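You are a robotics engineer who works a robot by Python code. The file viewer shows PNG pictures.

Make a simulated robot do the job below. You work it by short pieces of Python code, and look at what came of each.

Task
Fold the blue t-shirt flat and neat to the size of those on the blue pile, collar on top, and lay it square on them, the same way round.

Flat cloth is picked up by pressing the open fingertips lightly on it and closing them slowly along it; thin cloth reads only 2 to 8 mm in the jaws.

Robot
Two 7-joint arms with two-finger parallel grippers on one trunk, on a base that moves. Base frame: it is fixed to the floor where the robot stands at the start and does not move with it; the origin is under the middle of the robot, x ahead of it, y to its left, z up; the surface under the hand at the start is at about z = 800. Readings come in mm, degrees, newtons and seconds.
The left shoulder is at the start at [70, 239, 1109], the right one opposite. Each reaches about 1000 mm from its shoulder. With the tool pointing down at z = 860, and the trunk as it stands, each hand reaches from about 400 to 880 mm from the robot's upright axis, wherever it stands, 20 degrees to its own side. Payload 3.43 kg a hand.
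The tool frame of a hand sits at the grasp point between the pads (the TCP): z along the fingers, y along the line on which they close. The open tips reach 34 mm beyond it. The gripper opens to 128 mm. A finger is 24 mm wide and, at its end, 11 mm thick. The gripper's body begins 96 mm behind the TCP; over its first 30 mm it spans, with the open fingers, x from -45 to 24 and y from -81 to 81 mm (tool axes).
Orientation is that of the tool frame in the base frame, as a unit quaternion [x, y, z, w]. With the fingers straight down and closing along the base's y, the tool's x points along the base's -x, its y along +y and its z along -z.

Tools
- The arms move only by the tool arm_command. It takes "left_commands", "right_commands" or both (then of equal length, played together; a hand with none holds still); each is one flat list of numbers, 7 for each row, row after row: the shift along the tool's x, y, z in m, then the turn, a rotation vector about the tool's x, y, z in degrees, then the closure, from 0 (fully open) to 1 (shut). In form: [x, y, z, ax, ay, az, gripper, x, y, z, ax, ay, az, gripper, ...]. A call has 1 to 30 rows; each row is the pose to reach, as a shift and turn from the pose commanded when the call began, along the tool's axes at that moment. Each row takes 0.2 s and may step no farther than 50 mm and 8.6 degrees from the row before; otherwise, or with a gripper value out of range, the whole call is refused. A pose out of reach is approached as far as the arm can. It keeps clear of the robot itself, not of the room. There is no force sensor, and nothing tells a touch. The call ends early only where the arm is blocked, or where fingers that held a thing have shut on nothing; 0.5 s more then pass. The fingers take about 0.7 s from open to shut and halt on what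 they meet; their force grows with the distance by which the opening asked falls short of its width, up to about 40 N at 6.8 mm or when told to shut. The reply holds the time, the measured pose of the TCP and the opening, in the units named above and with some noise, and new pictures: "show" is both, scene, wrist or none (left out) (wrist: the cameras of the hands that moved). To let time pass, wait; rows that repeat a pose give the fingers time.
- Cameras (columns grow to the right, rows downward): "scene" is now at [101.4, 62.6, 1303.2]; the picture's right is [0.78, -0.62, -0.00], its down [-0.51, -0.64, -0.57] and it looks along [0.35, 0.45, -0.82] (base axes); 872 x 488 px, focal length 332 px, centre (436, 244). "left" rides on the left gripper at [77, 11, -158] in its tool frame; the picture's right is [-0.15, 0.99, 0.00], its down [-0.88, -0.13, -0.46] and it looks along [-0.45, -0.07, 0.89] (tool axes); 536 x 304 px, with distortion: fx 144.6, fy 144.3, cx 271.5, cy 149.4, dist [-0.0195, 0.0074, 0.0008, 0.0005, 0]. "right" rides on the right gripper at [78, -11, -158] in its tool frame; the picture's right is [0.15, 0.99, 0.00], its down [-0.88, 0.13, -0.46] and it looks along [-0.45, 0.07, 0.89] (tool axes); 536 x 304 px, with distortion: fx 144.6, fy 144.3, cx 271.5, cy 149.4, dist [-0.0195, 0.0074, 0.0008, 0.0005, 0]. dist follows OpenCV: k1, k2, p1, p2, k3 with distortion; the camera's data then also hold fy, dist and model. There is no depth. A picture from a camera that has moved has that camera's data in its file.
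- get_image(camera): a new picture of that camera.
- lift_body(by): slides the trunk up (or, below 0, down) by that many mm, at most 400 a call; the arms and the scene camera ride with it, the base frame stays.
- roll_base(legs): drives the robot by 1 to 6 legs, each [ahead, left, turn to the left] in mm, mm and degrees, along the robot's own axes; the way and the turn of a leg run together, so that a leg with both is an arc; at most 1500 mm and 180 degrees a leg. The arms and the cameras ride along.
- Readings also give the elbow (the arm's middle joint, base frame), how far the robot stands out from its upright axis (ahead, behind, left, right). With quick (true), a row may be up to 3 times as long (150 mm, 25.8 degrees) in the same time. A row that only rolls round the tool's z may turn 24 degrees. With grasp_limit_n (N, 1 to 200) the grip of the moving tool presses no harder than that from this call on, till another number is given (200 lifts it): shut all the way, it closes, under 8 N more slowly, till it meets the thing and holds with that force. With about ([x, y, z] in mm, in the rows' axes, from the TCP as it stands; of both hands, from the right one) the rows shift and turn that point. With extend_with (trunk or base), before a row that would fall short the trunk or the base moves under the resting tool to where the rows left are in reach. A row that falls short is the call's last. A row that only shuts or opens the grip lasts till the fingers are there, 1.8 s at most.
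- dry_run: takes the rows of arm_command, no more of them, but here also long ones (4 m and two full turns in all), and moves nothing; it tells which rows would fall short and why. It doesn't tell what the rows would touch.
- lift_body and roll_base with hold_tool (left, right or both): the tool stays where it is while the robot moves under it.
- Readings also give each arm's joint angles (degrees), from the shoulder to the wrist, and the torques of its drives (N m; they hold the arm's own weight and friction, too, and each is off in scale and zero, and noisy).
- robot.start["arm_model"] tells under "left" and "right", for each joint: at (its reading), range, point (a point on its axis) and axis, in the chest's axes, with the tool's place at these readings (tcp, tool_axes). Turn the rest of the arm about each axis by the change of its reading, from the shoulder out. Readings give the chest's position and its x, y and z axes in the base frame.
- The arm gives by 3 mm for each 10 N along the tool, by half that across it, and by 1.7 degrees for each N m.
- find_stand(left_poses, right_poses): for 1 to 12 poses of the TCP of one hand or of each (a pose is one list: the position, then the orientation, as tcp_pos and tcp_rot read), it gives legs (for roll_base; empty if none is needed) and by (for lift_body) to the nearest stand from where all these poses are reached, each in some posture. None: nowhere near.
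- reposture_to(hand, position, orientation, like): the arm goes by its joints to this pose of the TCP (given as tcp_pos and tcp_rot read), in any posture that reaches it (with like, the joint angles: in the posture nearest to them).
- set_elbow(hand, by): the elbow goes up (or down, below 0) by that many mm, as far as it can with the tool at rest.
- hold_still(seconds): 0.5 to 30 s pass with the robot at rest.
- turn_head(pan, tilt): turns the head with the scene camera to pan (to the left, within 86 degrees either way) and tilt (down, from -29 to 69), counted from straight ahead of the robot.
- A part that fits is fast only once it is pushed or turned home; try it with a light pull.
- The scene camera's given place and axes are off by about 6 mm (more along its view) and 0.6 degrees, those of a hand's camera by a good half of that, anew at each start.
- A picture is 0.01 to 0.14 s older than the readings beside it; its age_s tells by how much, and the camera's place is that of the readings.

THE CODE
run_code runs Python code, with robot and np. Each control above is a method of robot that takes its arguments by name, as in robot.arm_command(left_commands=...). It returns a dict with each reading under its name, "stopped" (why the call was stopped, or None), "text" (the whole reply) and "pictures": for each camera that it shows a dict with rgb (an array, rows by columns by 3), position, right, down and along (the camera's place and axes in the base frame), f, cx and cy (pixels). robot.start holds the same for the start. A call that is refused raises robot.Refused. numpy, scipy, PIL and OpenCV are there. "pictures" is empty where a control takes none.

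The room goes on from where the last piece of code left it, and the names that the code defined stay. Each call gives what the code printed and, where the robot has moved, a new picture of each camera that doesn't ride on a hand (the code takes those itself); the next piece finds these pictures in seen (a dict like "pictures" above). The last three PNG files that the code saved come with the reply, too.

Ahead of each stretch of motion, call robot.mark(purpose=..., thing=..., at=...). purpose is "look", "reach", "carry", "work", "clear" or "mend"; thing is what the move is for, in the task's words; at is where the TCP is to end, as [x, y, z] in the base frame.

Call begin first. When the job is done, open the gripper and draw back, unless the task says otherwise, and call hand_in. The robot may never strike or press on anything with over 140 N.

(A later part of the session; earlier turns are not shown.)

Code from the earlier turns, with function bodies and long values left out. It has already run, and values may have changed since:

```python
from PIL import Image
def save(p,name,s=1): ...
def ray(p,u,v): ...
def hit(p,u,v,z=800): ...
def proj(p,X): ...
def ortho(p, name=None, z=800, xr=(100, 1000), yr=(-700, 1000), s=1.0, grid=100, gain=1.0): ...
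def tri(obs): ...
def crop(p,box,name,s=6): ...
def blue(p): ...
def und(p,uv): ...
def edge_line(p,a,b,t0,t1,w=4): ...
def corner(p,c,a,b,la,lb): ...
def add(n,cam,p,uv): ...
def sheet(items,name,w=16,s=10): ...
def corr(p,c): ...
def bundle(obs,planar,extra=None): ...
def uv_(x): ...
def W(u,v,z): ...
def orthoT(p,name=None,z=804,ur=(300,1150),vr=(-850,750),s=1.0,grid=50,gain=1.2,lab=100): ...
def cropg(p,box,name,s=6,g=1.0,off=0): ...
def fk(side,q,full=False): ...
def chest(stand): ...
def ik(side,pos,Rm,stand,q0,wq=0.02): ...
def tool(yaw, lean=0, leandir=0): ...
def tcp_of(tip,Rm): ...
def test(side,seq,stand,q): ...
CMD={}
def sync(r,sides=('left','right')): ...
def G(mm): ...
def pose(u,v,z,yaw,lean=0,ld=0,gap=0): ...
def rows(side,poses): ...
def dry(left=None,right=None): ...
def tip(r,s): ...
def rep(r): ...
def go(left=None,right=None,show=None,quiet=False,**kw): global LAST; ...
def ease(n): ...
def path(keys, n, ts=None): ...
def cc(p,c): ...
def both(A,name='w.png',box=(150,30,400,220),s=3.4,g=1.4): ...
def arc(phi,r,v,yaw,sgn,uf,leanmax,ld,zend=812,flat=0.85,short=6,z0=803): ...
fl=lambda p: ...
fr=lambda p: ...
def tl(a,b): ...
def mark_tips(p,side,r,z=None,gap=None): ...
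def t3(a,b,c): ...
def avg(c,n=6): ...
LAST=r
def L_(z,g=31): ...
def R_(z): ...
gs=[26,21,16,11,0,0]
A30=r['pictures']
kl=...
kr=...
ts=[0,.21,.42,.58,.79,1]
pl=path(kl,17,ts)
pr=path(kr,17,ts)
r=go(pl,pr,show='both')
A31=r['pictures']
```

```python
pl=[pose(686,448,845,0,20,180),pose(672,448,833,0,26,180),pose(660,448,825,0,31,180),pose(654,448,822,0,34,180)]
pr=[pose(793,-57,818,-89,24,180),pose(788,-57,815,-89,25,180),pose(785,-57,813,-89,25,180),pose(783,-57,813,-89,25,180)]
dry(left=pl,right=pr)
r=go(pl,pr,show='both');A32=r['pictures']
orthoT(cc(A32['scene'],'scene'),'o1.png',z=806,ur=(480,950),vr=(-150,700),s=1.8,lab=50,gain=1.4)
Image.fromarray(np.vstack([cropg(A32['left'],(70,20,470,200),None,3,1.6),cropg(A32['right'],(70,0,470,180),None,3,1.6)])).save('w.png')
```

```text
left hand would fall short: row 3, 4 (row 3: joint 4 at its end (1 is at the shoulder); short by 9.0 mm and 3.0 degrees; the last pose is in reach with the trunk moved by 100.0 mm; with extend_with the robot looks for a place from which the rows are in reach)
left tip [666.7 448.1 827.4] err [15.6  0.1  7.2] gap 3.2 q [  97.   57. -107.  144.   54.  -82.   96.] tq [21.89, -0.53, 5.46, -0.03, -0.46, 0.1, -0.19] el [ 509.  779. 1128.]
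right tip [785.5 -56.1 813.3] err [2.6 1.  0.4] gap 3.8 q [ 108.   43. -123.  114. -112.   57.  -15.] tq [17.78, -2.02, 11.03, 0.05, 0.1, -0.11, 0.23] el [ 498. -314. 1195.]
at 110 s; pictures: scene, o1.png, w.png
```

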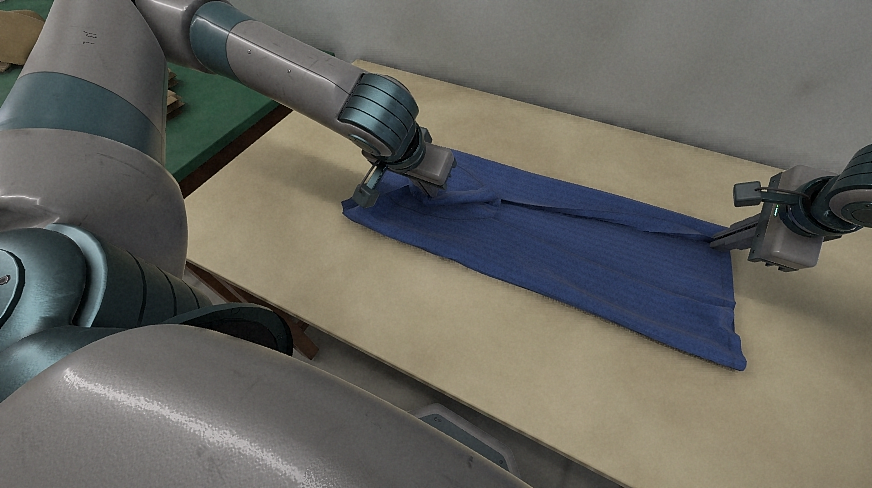

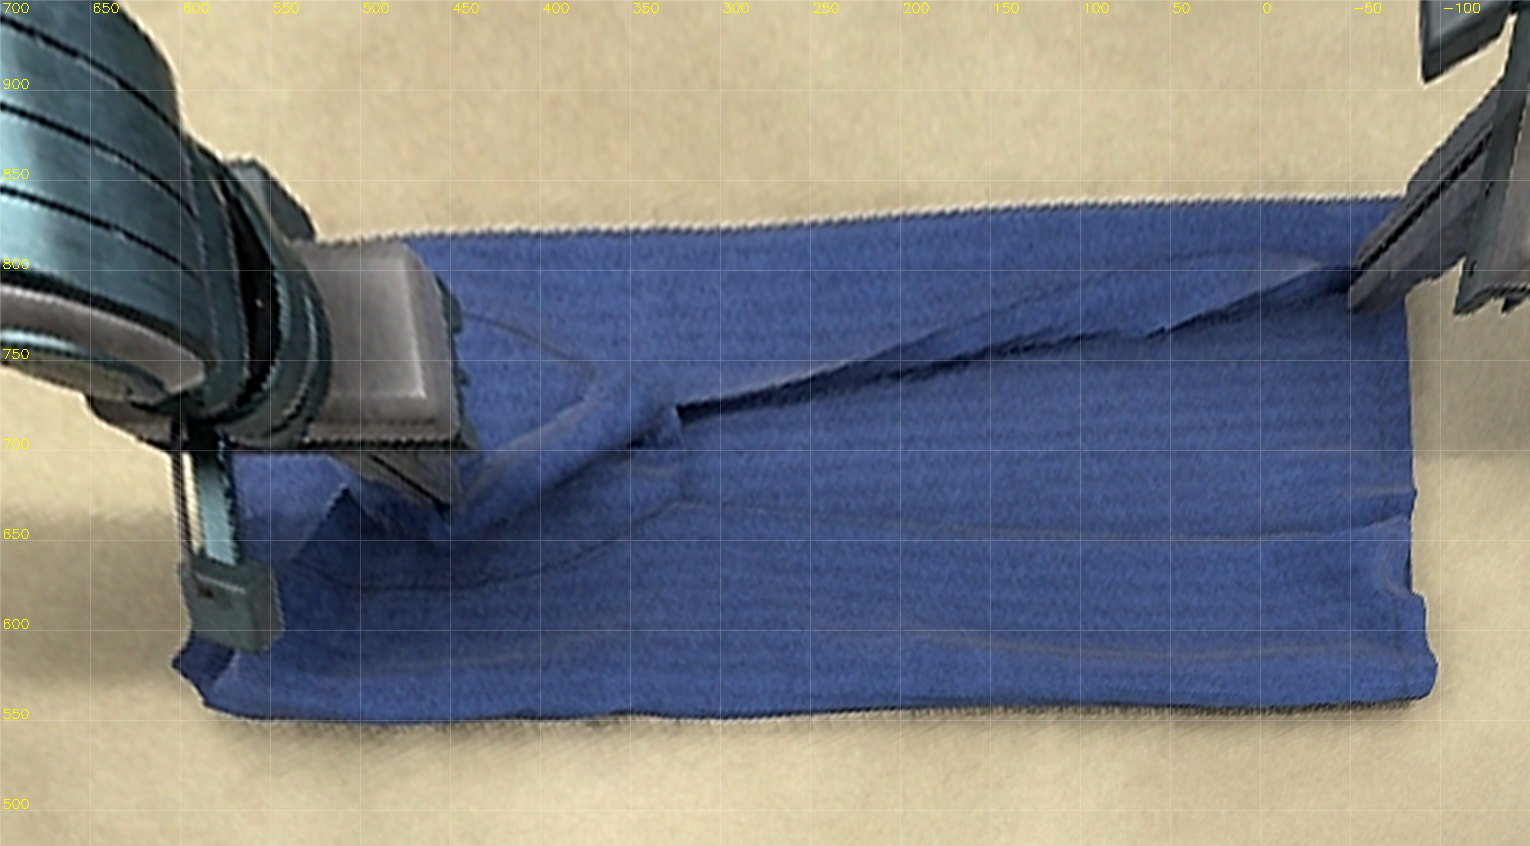

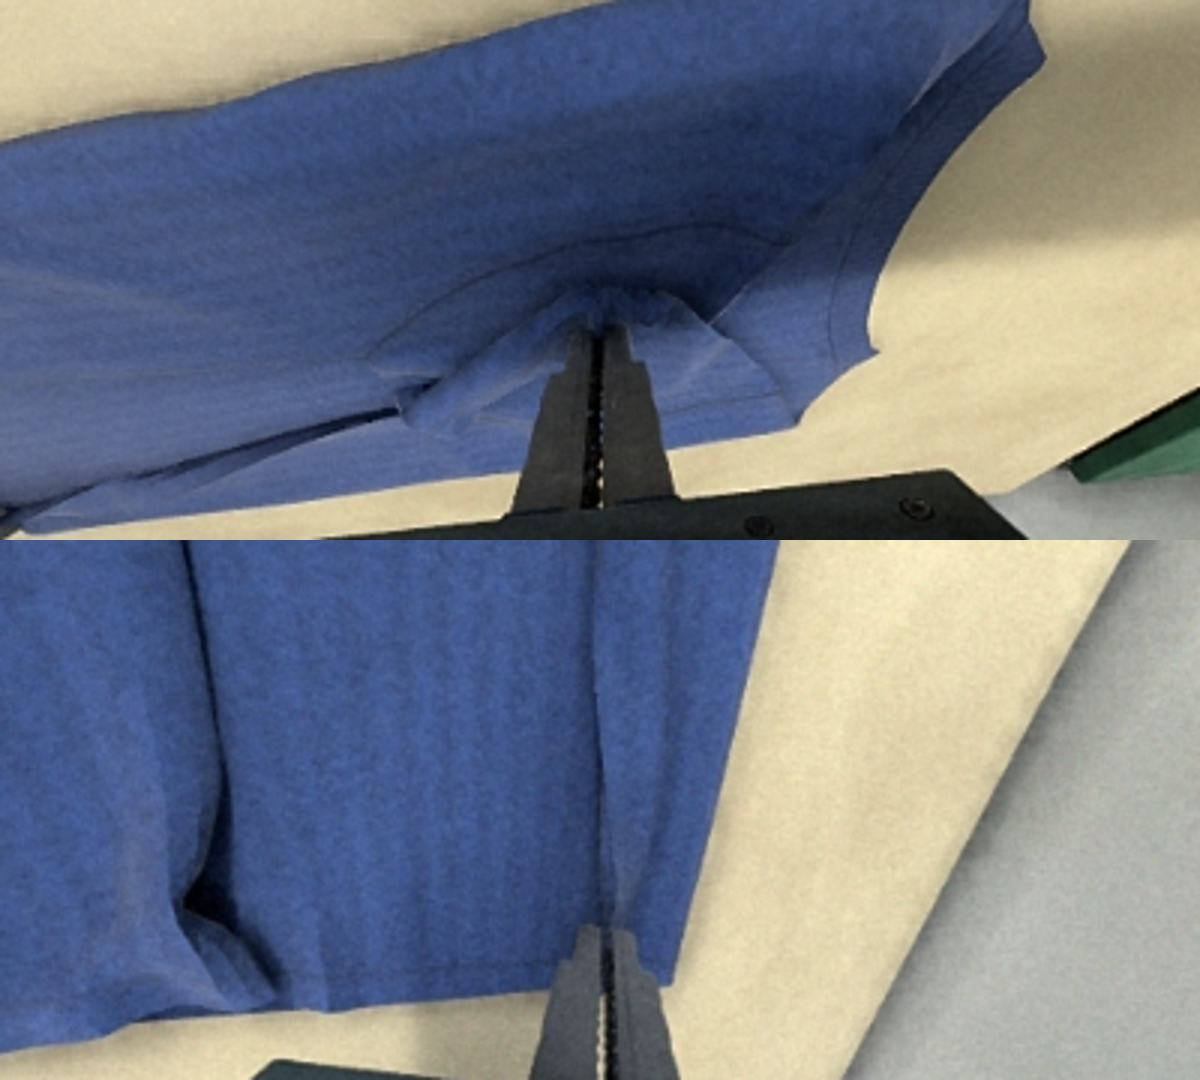

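```python
print(LAST['text'][-420:])
sync(LAST)
def dry_ok(left=None,right=None):
    kw={}
    if left: kw['left_commands']=rows('left',left)
    if right: kw['right_commands']=rows('right',right)
    t=robot.dry_run(**kw)['text'];ok='every row is in reach' in t
    if not ok: print(t)
    return ok
pl=[pose(667,448,827,0,26,180,20),pose(666,448,827,0,23,180,44),pose(664,448,829,0,19,180,48),pose(662,448,838,0,14,180,48),pose(660,448,860,0,9,180,48),pose(660,448,890,0,5,180,48)]
pr=[pose(781,-56,816,-89,19,180,15),pose(772,-56,818,-89,12,180,35),pose(760,-56,818,-89,5,180,55),pose(745,-56,824,-89,0,0,55),pose(730,-54,848,-89,0,0,55),pose(715,-50,880,-89,0,0,55)]
if dry_ok(pl,pr):
    robot.mark(purpose='clear',thing='far side of the blue t-shirt',at=list(pl[-1][0]))
    r=go(pl,pr,show='both');A33=r['pictures']
    orthoT(cc(A33['scene'],'scene'),'o1.png',z=808,ur=(480,950),vr=(-150,700),s=1.8,lab=50,gain=1.4)
    Image.fromarray(np.vstack([cropg(A33['left'],(70,20,470,200),None,3,1.6),cropg(A33['right'],(70,0,470,180),None,3,1.6)])).save('w.png')
```

```text
195.0]
left joints allow a turn about the tool's z of: [280.0, -80.0]
right joints allow a turn about the tool's z of: [200.0, -160.0]
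trunk travel left (down, up): [-587.0, 353.0]
robot x, y, heading: [79.8, 251.2, 11.3]
stands out: [680.0, 300.0, 660.0, 590.0]
chest position: [82.1, 251.5, 1106.8]
chest axes: [[0.9807, 0.1956, -0.0038], [-0.1956, 0.9807, -0.0001], [0.0037, 0.0009, 1.0]]
head pan, tilt: [29.9, 55.0]
left tip [659.7 447.6 890.6] err [-0.4 -0.3  0.6] gap 48.3 q [ 107.   54. -102.  127.   94.  -84.   76.] tq [24.52, -2.71, 6.61, -2.34, -0.01, 0.1, -0.23] el [ 515.  765. 1182.]
right tip [714.6 -49.8 879.2] err [-0.5  0.1 -0.8] gap 54.8 q [ 115.   40. -119.  106.  -75.   73.  -36.] tq [19.44, -5.4, 10.6, -1.88, 0.69, 0.14, 0.13] el [ 496. -298. 1240.]
at 112 s; pictures: scene, o1.png, w.png
```

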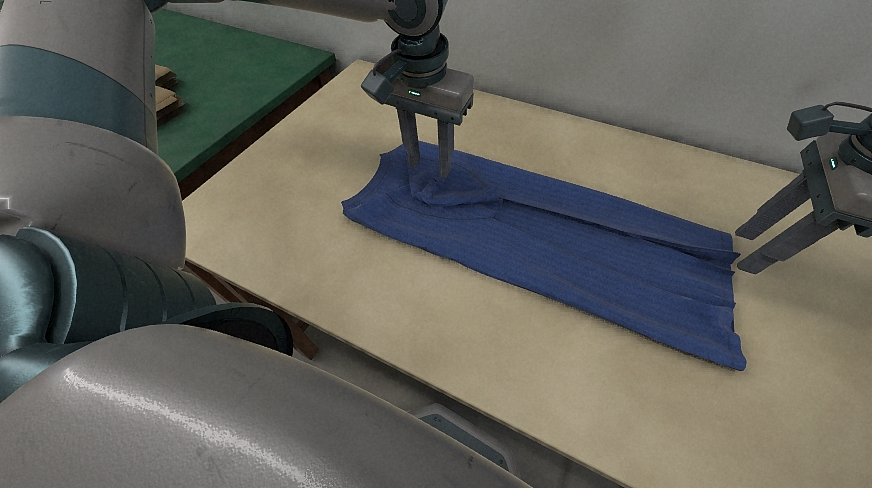

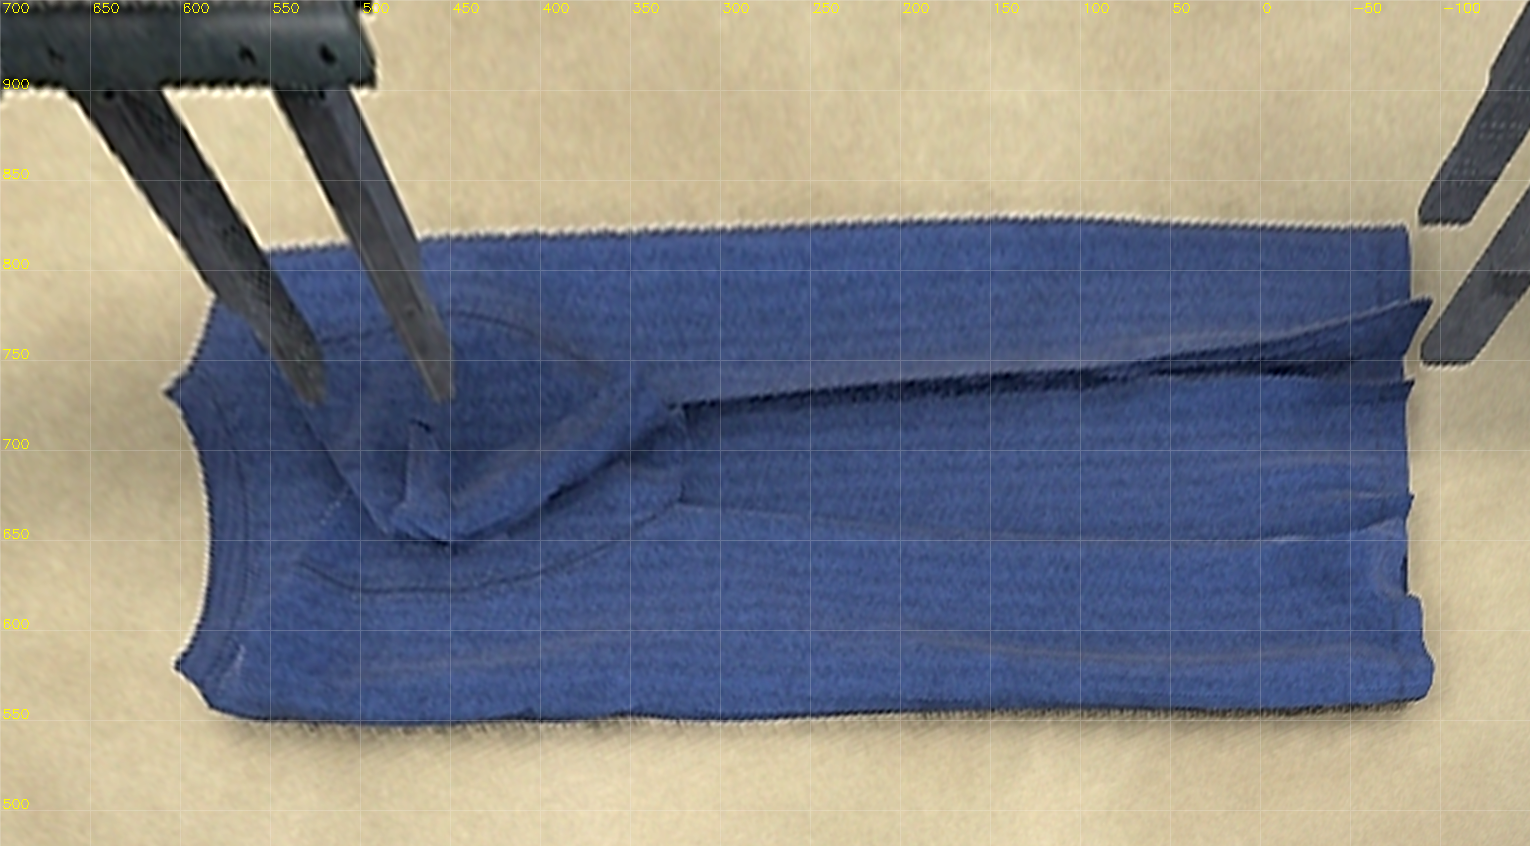

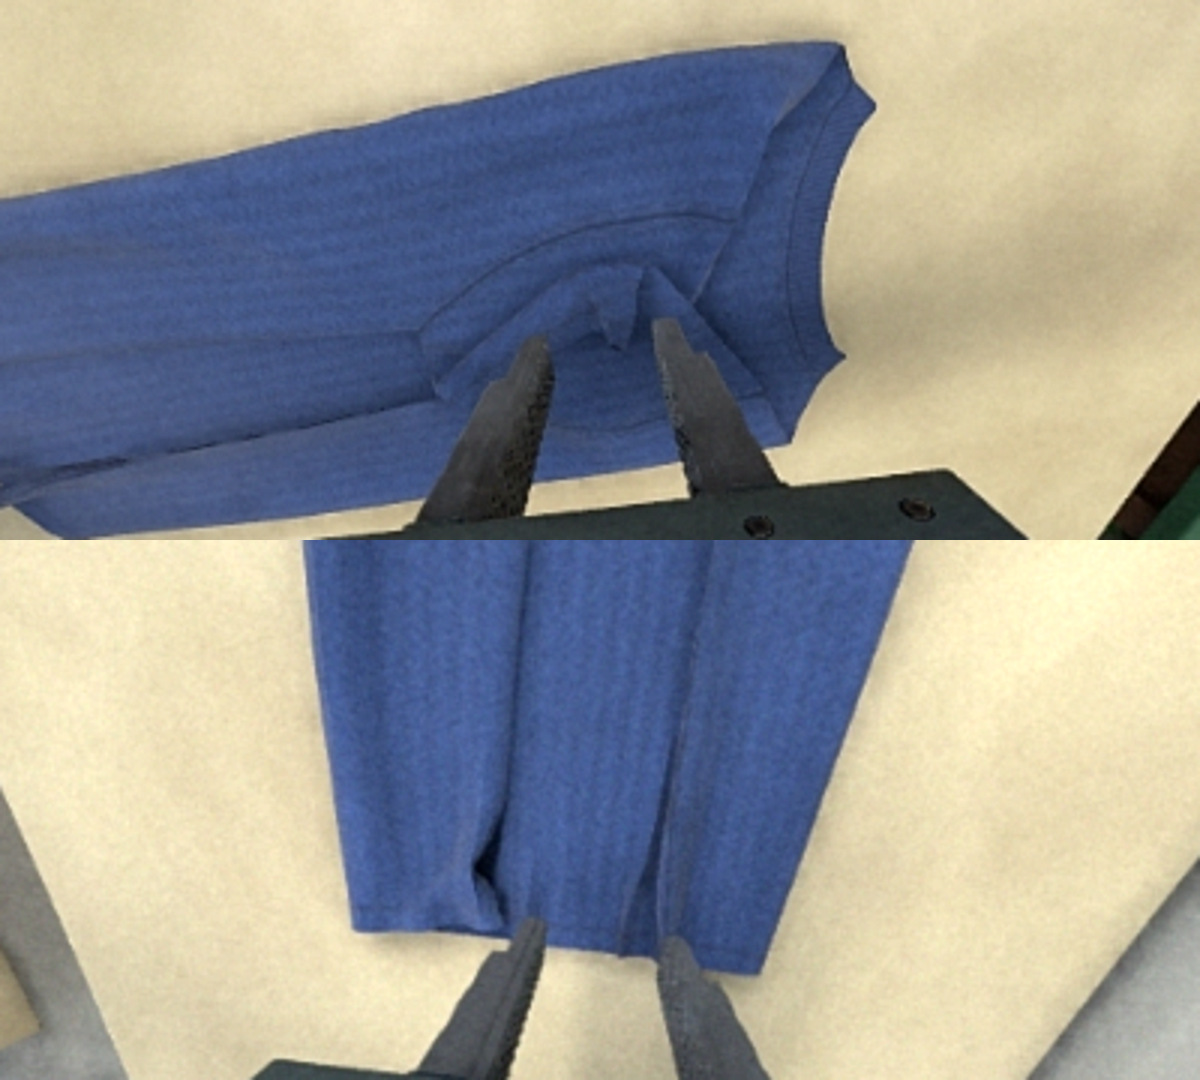

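```python
L34=cc(avg('left',6),'left');S34=cc(avg('scene',6),'scene');R34=cc(avg('right',6),'right')
a=cropg(L34,(205,85,335,160),None,10,2.8,15);b=cropg(S34,(385,150,515,225),None,10,2.6,15)
Image.fromarray(np.vstack([a,b])).save('w.png')
a=orthoT(L34,z=815,ur=(600,800),vr=(320,520),s=4,grid=20,lab=20,gain=2.1);b=orthoT(S34,z=815,ur=(600,800),vr=(320,520),s=4,grid=20,lab=20,gain=2.0)
Image.fromarray(np.hstack([a,b])).save('o1.png')
a=orthoT(R34,z=810,ur=(530,850),vr=(-120,80),s=3,grid=20,lab=20,gain=1.9);b=orthoT(S34,z=810,ur=(530,850),vr=(-120,80),s=3,grid=20,lab=20,gain=2.0)
Image.fromarray(np.hstack([a,b])).save('o2.png')
```

```text
at 112 s; pictures: w.png, o1.png, o2.png
```

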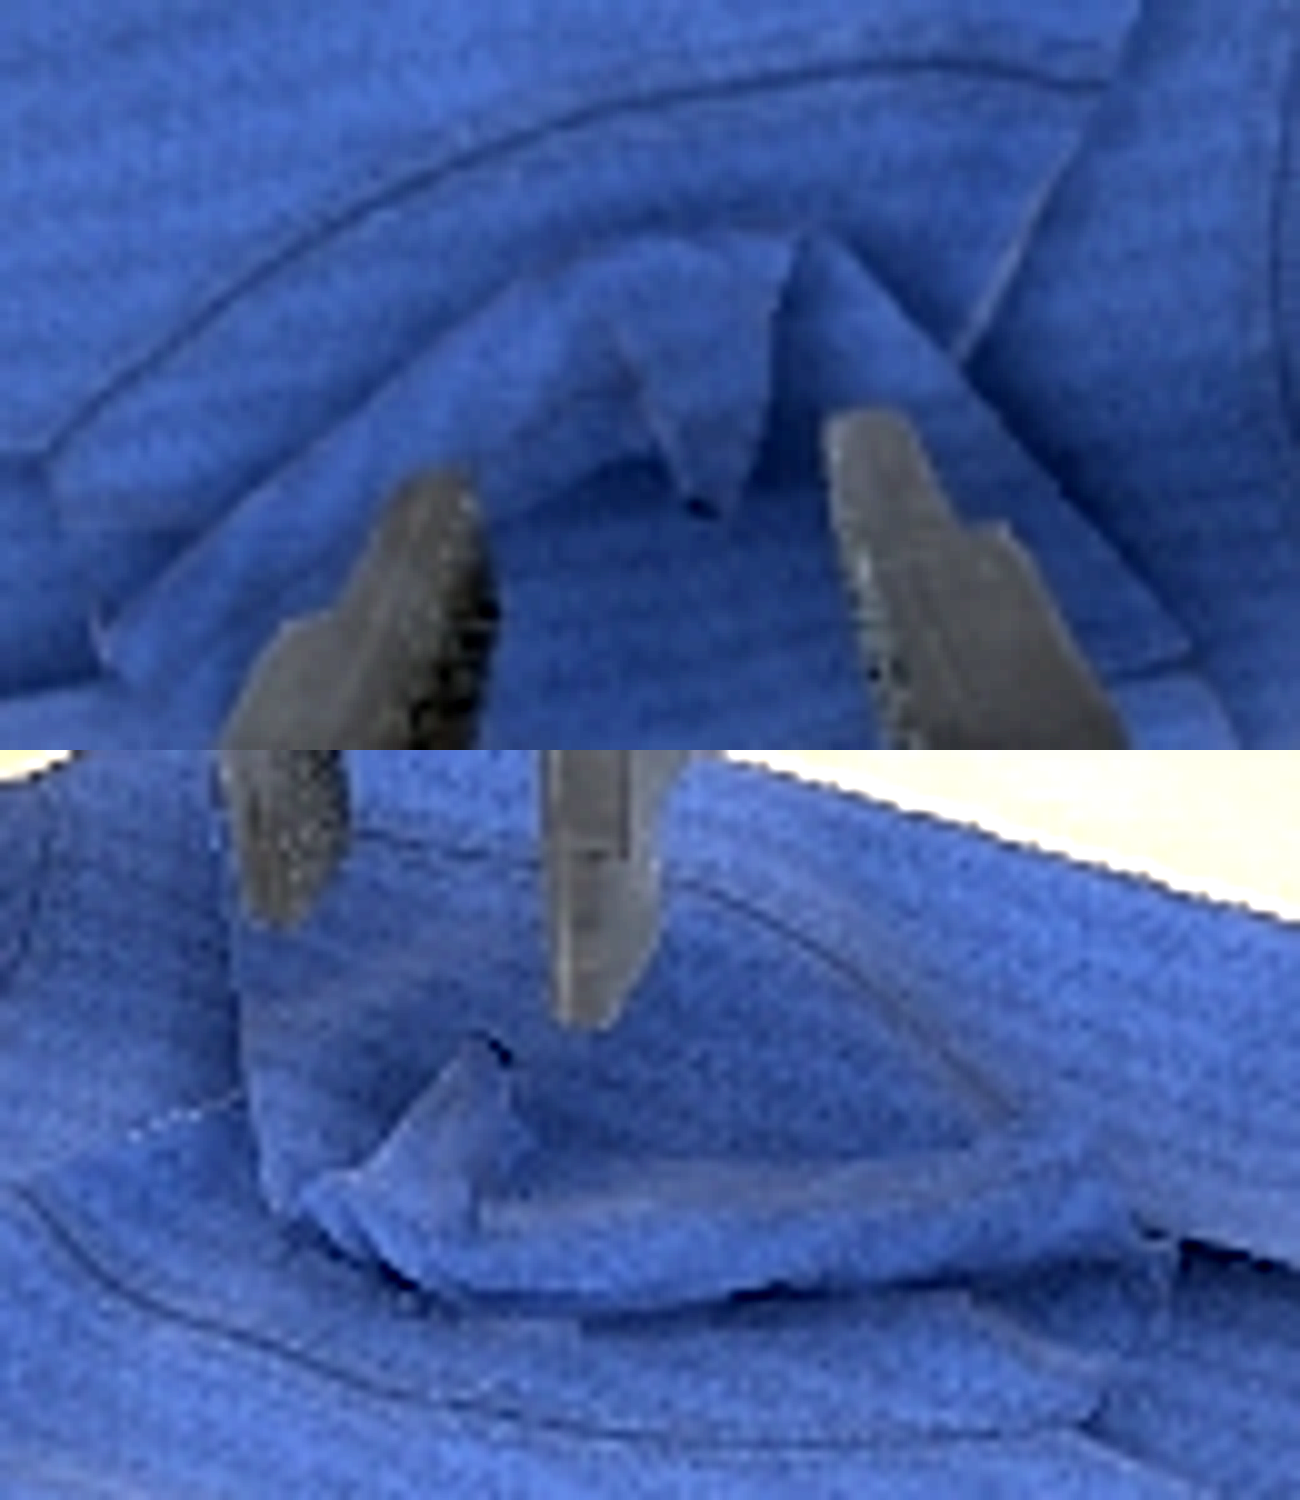

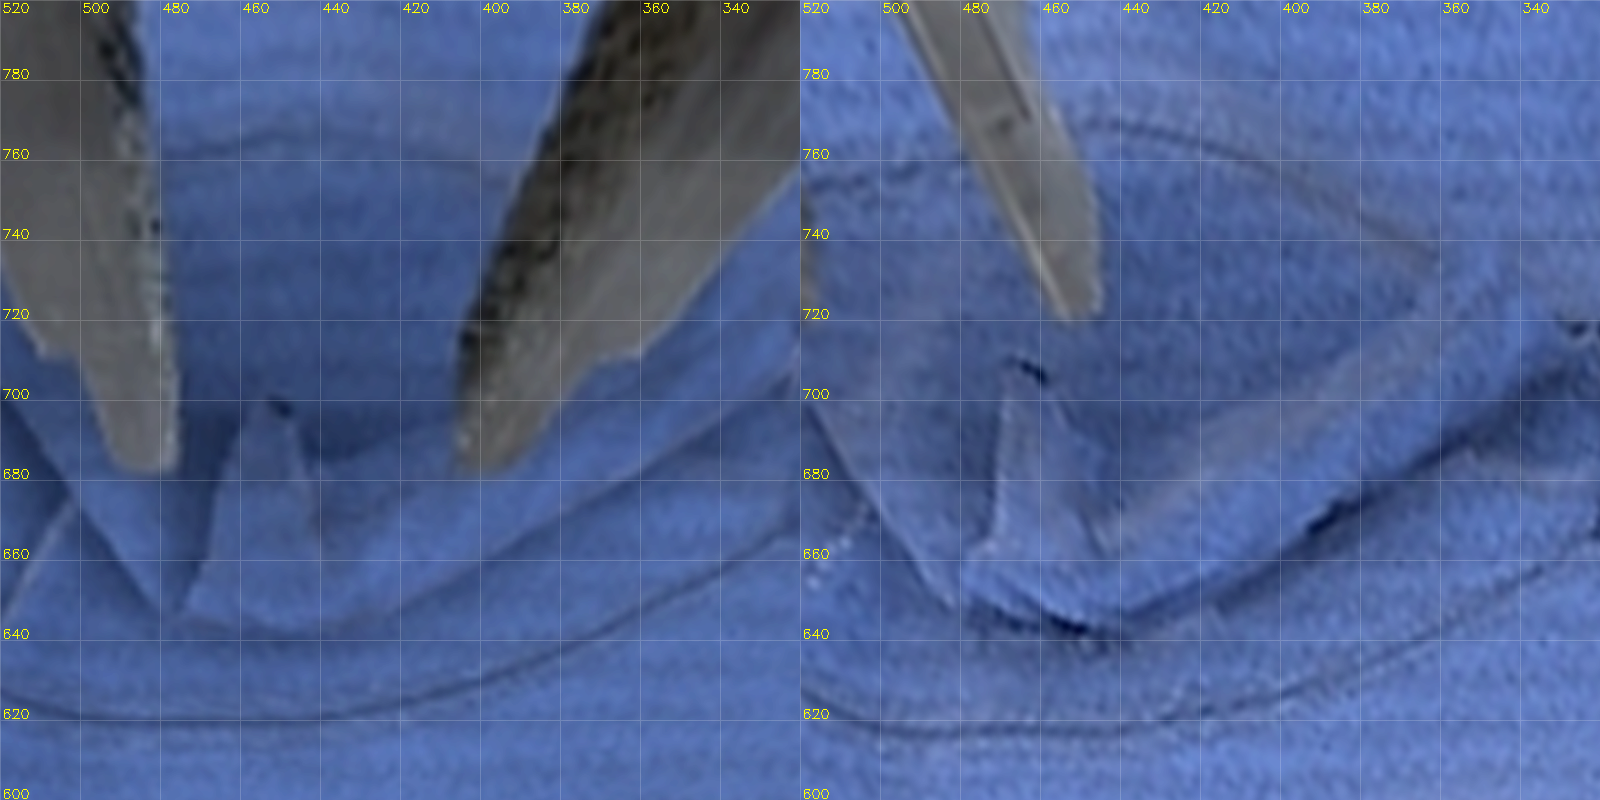

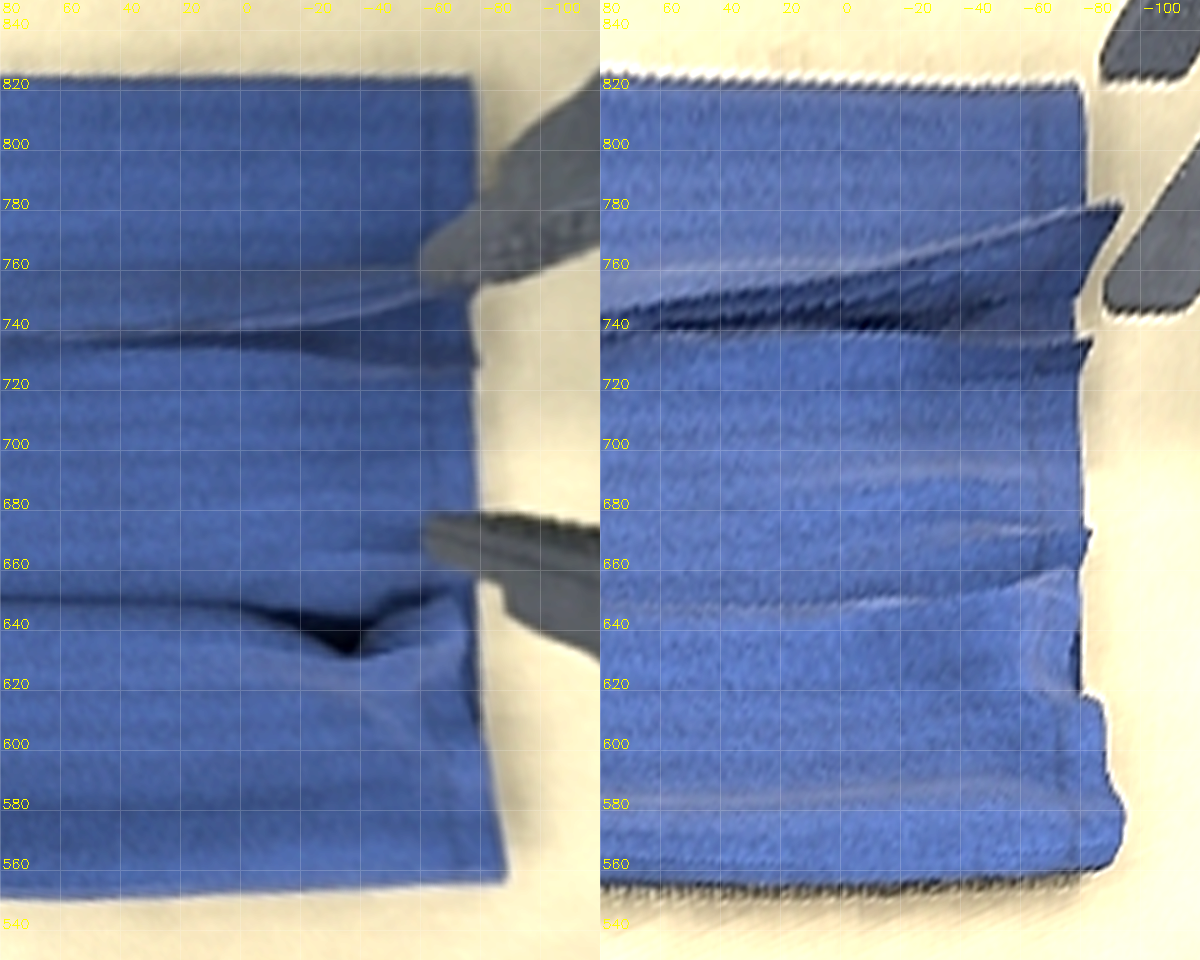

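```python
for n,a,b in [('tip',(705,512),(495,1048)),('fin root',(612,330),(475,1222)),('fold end',(800,238),(305,1195)),('near seam top',(1108,85),(15,1188)),('near pit',(50,455),(1085,1425)),('cuff low',(105,650),(1120,1185)),('cross',(960,365),(243,1098))]:
    Xx,e=tri([(L34,205+a[0]/10-.5,85+a[1]/10-.5),(S34,385+b[0]/10-.5,150+(b[1]-750)/10-.5)]);print(n,uv_(Xx).round(),e)
print(uv_(S34['position']),uv_(R34['position']))
```

```text
tip [686. 452. 839.] [array([ 0.2, -0.4]), array([ 0.3, -0.2])]
fin root [654. 440. 827.] [array([ 0.2, -0.4]), array([ 0.4, -0.2])]
fold end [644. 473. 828.] [array([-0.4,  0.5]), array([-0.6,  0.2])]
near seam top [628. 528. 820.] [array([-0.2,  0.1]), array([-0.2,  0. ])]
near pit [670. 322. 810.] [array([-0.3,  0.6]), array([-0.5,  0.5])]
cuff low [700. 332. 839.] [array([-0.4,  1.3]), array([-1.,  1.])]
cross [677. 504. 812.] [array([ 0.3, -0.4]), array([ 0.4, -0.1])]
[ 266.7273621   245.93545043 1294.16751083] [ 700.26598401   28.57842831 1075.22621585]
at 112 s; pictures: none, as the robot has not moved
```

```python
keys=[CMD['left'],pose(705,452,868,0,0,0,8),pose(716,453,826,0,0,0,0),pose(695,453,819,0,0,0,0),pose(660,453,819,0,0,0,0),pose(630,452,820,0,0,0,0),pose(604,450,826,0,0,0,0),pose(592,446,850,0,0,0,0),pose(600,430,885,0,0,0,0)]
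pl=path(keys,15)
pl=[(p,R_m,G(0) if i>1 else G([30,12][i])) for i,(p,R_m,g) in enumerate(pl)]
if dry_ok(pl):
    robot.mark(purpose='work',thing='smooth the far sleeve of the blue t-shirt',at=list(keys[-3][0]))
    r=go(pl,None,show='both');A35=r['pictures']
    orthoT(cc(A35['scene'],'scene'),'o1.png',z=810,ur=(480,950),vr=(-150,700),s=1.8,lab=50,gain=1.5)
    cropg(A35['left'],(100,40,450,200),'w.png',4,1.8)
```

```text
left tip [599.8 430.1 885.2] err [-0.4  0.1  0.2] gap 0.0 q [ 107.   53. -101.  134.   98.  -85.   83.] tq [23.59, -3.05, 6.12, -2.55, 0.11, 0.1, -0.18] el [ 521.  759. 1182.]
right tip [714.7 -50.2 879.4] err [-0.5 -0.3 -0.6] gap 54.8 q [ 115.   40. -119.  106.  -75.   73.  -36.] tq [19.38, -3.0, 11.09, -2.15, 0.46, -0.07, 0.29] el [ 496. -298. 1239.]
at 115 s; pictures: scene, o1.png, w.png
```

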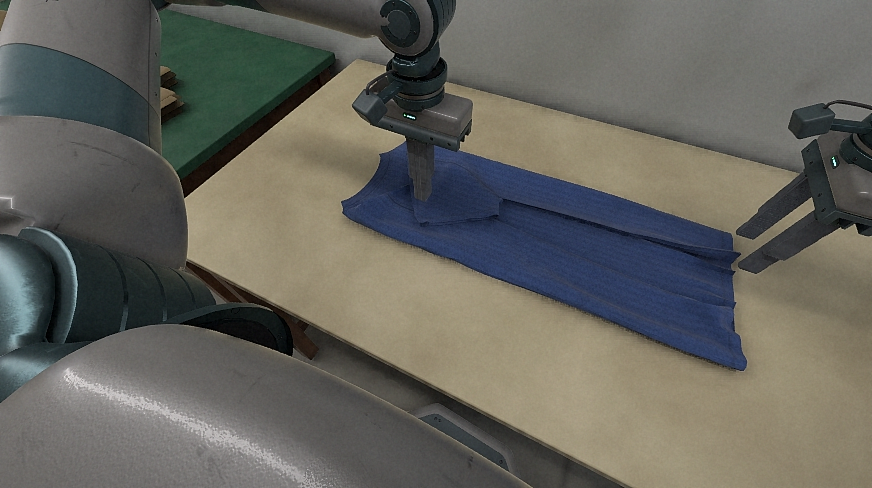

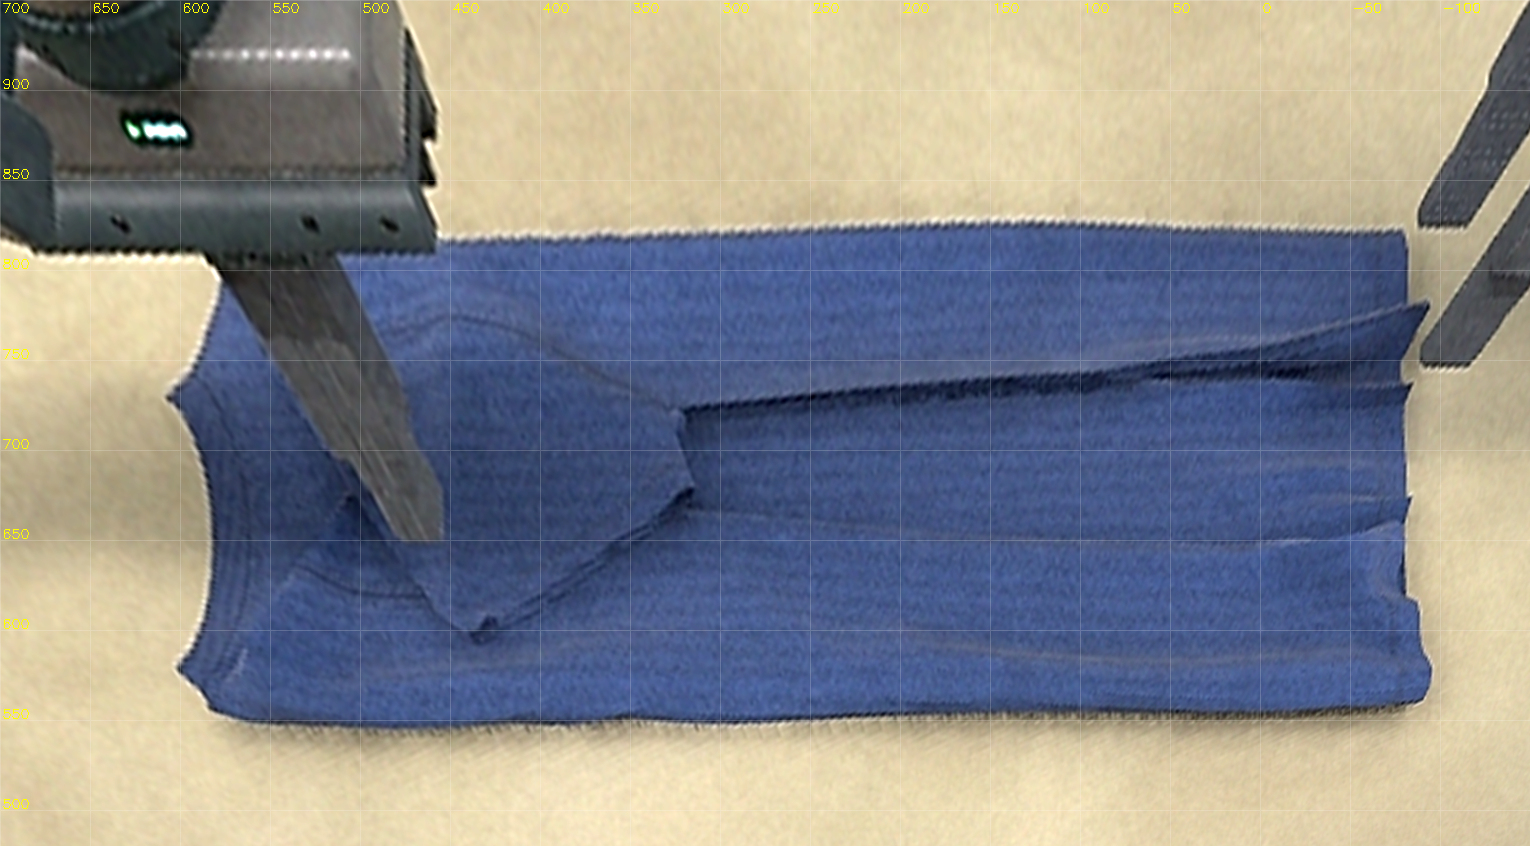

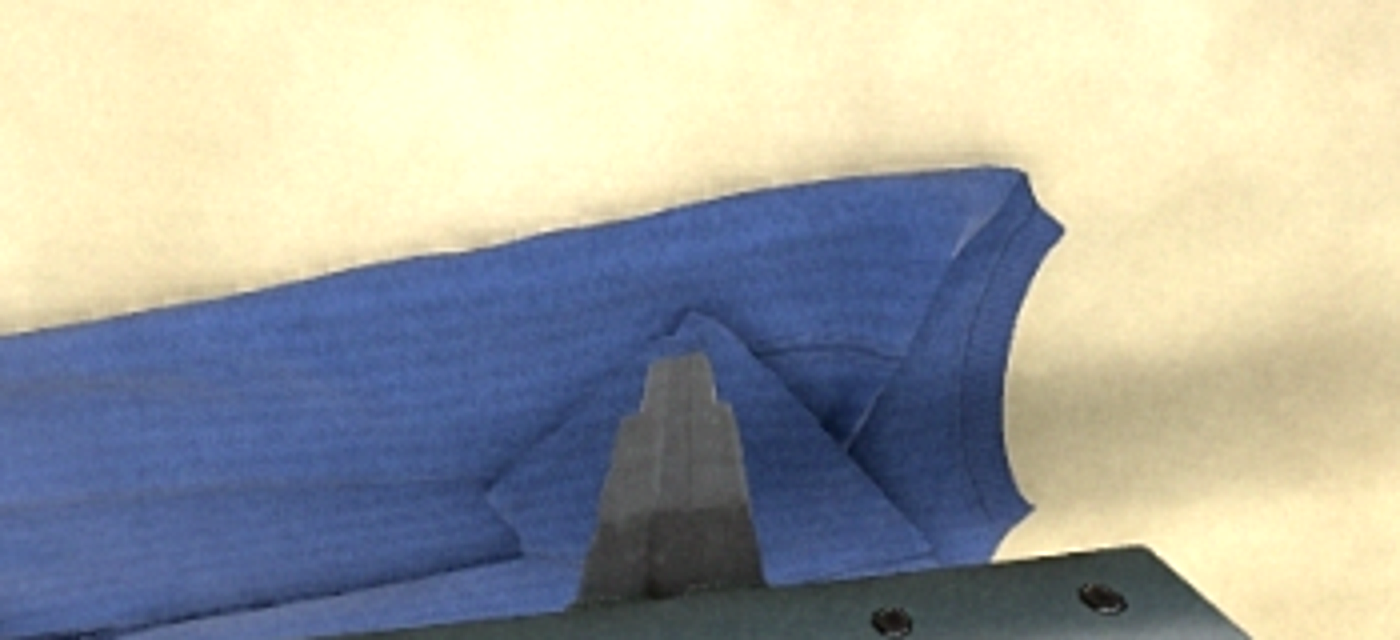

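```python
def stand_now(r):
    x,y,h=r['robot x, y, heading'];p=uv_(np.array([x,y,0.]));return (p[0],p[1],h,r['chest position'][2]-1108.4)
print(np.round(stand_now(LAST),1))
def segd(a,b,c,d):
    t=np.linspace(0,1,25)[:,None];A=a+(b-a)*t;B=c+(d-c)*t
    return np.min(np.linalg.norm(A[:,None]-B[None],axis=2))
def body(side,q,stand):
    c,A=chest(stand);p,Rm,pts,_=fk(side,q,True);f=lambda x:A@x+c
    return f(pts[1]),f(pts[3]),f(pts[5]),f(p)
def test2(seqL,seqR,stand,ql,qr):
    for a,b in zip(seqL,seqR):
        pa,pb=pose(*a),pose(*b)
        ql,el=ik('left',pa[0],pa[1],stand,ql);qr,er=ik('right',pb[0],pb[1],stand,qr)
        BL,BR=body('left',ql,stand),body('right',qr,stand)
        d=min(segd(BL[i],BL[i+1],BR[j],BR[j+1]) for i in range(3) for j in range(3))
        print(a[:3],ql.round(),round(el),'|',qr.round(),round(er),'clear',round(d))
    return ql,qr
qL=np.array(LAST['left_joint angles']);qR=np.array(LAST['right_joint angles'])
ql,qr=test2([(586,-50,805,0),(584,60,900,0),(583,160,995,0)],[(785,-50,805,0),(786,60,900,0),(787,160,995,0)],stand_now(LAST),qL,qR)
for st in [(150,400,15.3,0),(150,420,18,0)]:
    test2([(580,350,995,0),(578,450,905,0,10,90),(577,551,818,0,20,90),(590,275,805,0,8,270)],[(784,350,995,0),(782,450,905,0,10,90),(781,551,818,0,20,90),(775,275,805,0,8,270)],st,ql,qr)
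print(dry_ok([pose(590,200,870,0,0,0,36),pose(586,-50,830,0,0,0,36),pose(586,-50,805,0,0,0,36),pose(584,60,900,0),pose(583,160,995,0)],[pose(770,-60,860,-45,0,0,36),pose(785,-50,830,0,0,0,36),pose(785,-50,805,0,0,0,36),pose(786,60,900,0),pose(787,160,995,0)]))
```

```text
[143.3 221.2  11.3  -2.6]
(586, -50, 805) [  95.  -15. -100.   83.   96.  -79.  102.] 0 | [ 102.   34. -115.   90.  -79.   72. -132.] 0 clear 140
(584, 60, 900) [103.   0. -94. 103. 102. -83. 106.] 0 | [ 109.   24. -110.   88.  -72.   79. -125.] 0 clear 156
(583, 160, 995) [110.  14. -87. 112. 111. -89. 103.] 0 | [ 114.   12. -105.   78.  -65.   86. -122.] 0 clear 162
(580, 350, 995) [110.  11. -87. 112. 111. -89. 102.] 0 | [ 115.   17. -106.   84.  -65.   85. -118.] 0 clear 172
(578, 450, 905) [ 99.  32. -90. 130.  98. -79.  99.] 0 | [ 109.   -2. -111.   72.  -68.   86. -112.] 0 clear 181
(577, 551, 818) [ 87.  55. -95. 136.  88. -67.  80.] 0 | [  86.  -20.  -90.   46. -102.  106. -115.] 12 clear 176
(590, 275, 805) [  94.   -5. -100.  100.   94.  -87.  104.] 0 | [  77.   32.  -76.   96.  -96.   91. -117.] 0 clear 155
(580, 350, 995) [110.   5. -87. 108. 111. -89. 100.] 0 | [ 116.   23. -107.   88.  -65.   85. -117.] 0 clear 173
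(578, 450, 905) [ 99.  26. -90. 127.  98. -78.  98.] 0 | [ 110.    4. -112.   78.  -69.   85. -110.] 0 clear 185
(577, 551, 818) [ 87.  48. -94. 134.  87. -67.  82.] 0 | [  99.  -18. -118.   51.  -72.   91. -113.] 0 clear 179
(590, 275, 805) [ 94. -11. -99.  95.  95. -87. 102.] 0 | [ 102.   37. -113.  100.  -79.   66. -119.] 0 clear 157
True
at 115 s; pictures: scene
```

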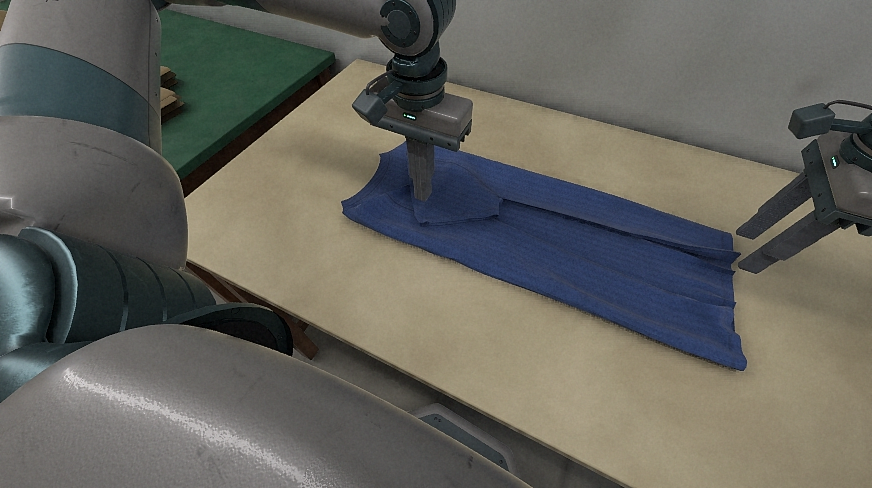

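```python
robot.mark(purpose='look',thing='hem of the blue t-shirt',at=list(CMD['right'][0]))
r=robot.turn_head(pan=0,tilt=55)
robot.mark(purpose='work',thing='press the far flap corner of the blue t-shirt flat',at=list(pose(716,-58,805,-90)[0]))
pr=[pose(730,-54,862,-90,0,0,55),pose(745,-57,835,-90,0,0,55),pose(748,-58,816,-90,0,0,55),pose(736,-58,813,-90,0,0,55),pose(722,-58,812,-90,0,0,55),pose(716,-58,810,-90,0,0,55),pose(716,-58,804.5,-90,0,0,55),pose(716,-58,804,-90,0,0,55),pose(716,-58,812,-90,0,0,55),pose(724,-58,845,-86,0,0,55)]
pl=path([CMD['left'],pose(590,200,880,0,0,0,36)],10)
pr2=path([pr[-1],pose(762,-56,862,-55,0,0,45),pose(784,-50,838,2,0,0,36)],14)
pl2=path([pl[-1],pose(586,60,872,0,0,0,36),pose(586,-50,838,0,0,0,36)],14)
# one smooth run for the left hand
pl=path([CMD['left'],pose(590,200,885,0,0,0,36),pose(586,30,872,0,0,0,36),pose(586,-52,838,0,0,0,36)],24)
if dry_ok(pl,pr+pr2):
    r=go(pl,pr+pr2,show='both');A36=r['pictures']
    a=orthoT(cc(A36['left'],'left'),z=807,ur=(520,700),vr=(-130,70),s=4,grid=20,lab=20,gain=1.7);b=orthoT(cc(A36['right'],'right'),z=807,ur=(670,850),vr=(-130,70),s=4,grid=20,lab=20,gain=1.7)
    Image.fromarray(np.hstack([a,b])).save('o1.png')
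    Image.fromarray(np.vstack([cropg(A36['left'],(0,0,536,304),None,2,1.4),cropg(A36['right'],(0,0,536,304),None,2,1.4)])).save('w.png')
```

```text
left tip [585.6 -52.2 837.8] err [-0.4 -0.2 -0.2] gap 37.0 q [ 99. -15. -99.  84.  99. -80. 102.] tq [29.73, 3.54, 6.74, -2.14, 0.01, 0.19, -0.15] el [ 617.  282. 1164.]
right tip [783.8 -51.3 837.7] err [-0.2 -1.5 -0.3] gap 37.8 q [ 104.   36. -112.   91.  -78.   76. -134.] tq [21.1, -2.24, 10.93, -2.87, 0.45, 0.0, 0.16] el [ 535. -273. 1185.]
at 122 s; pictures: scene, o1.png, w.png
```

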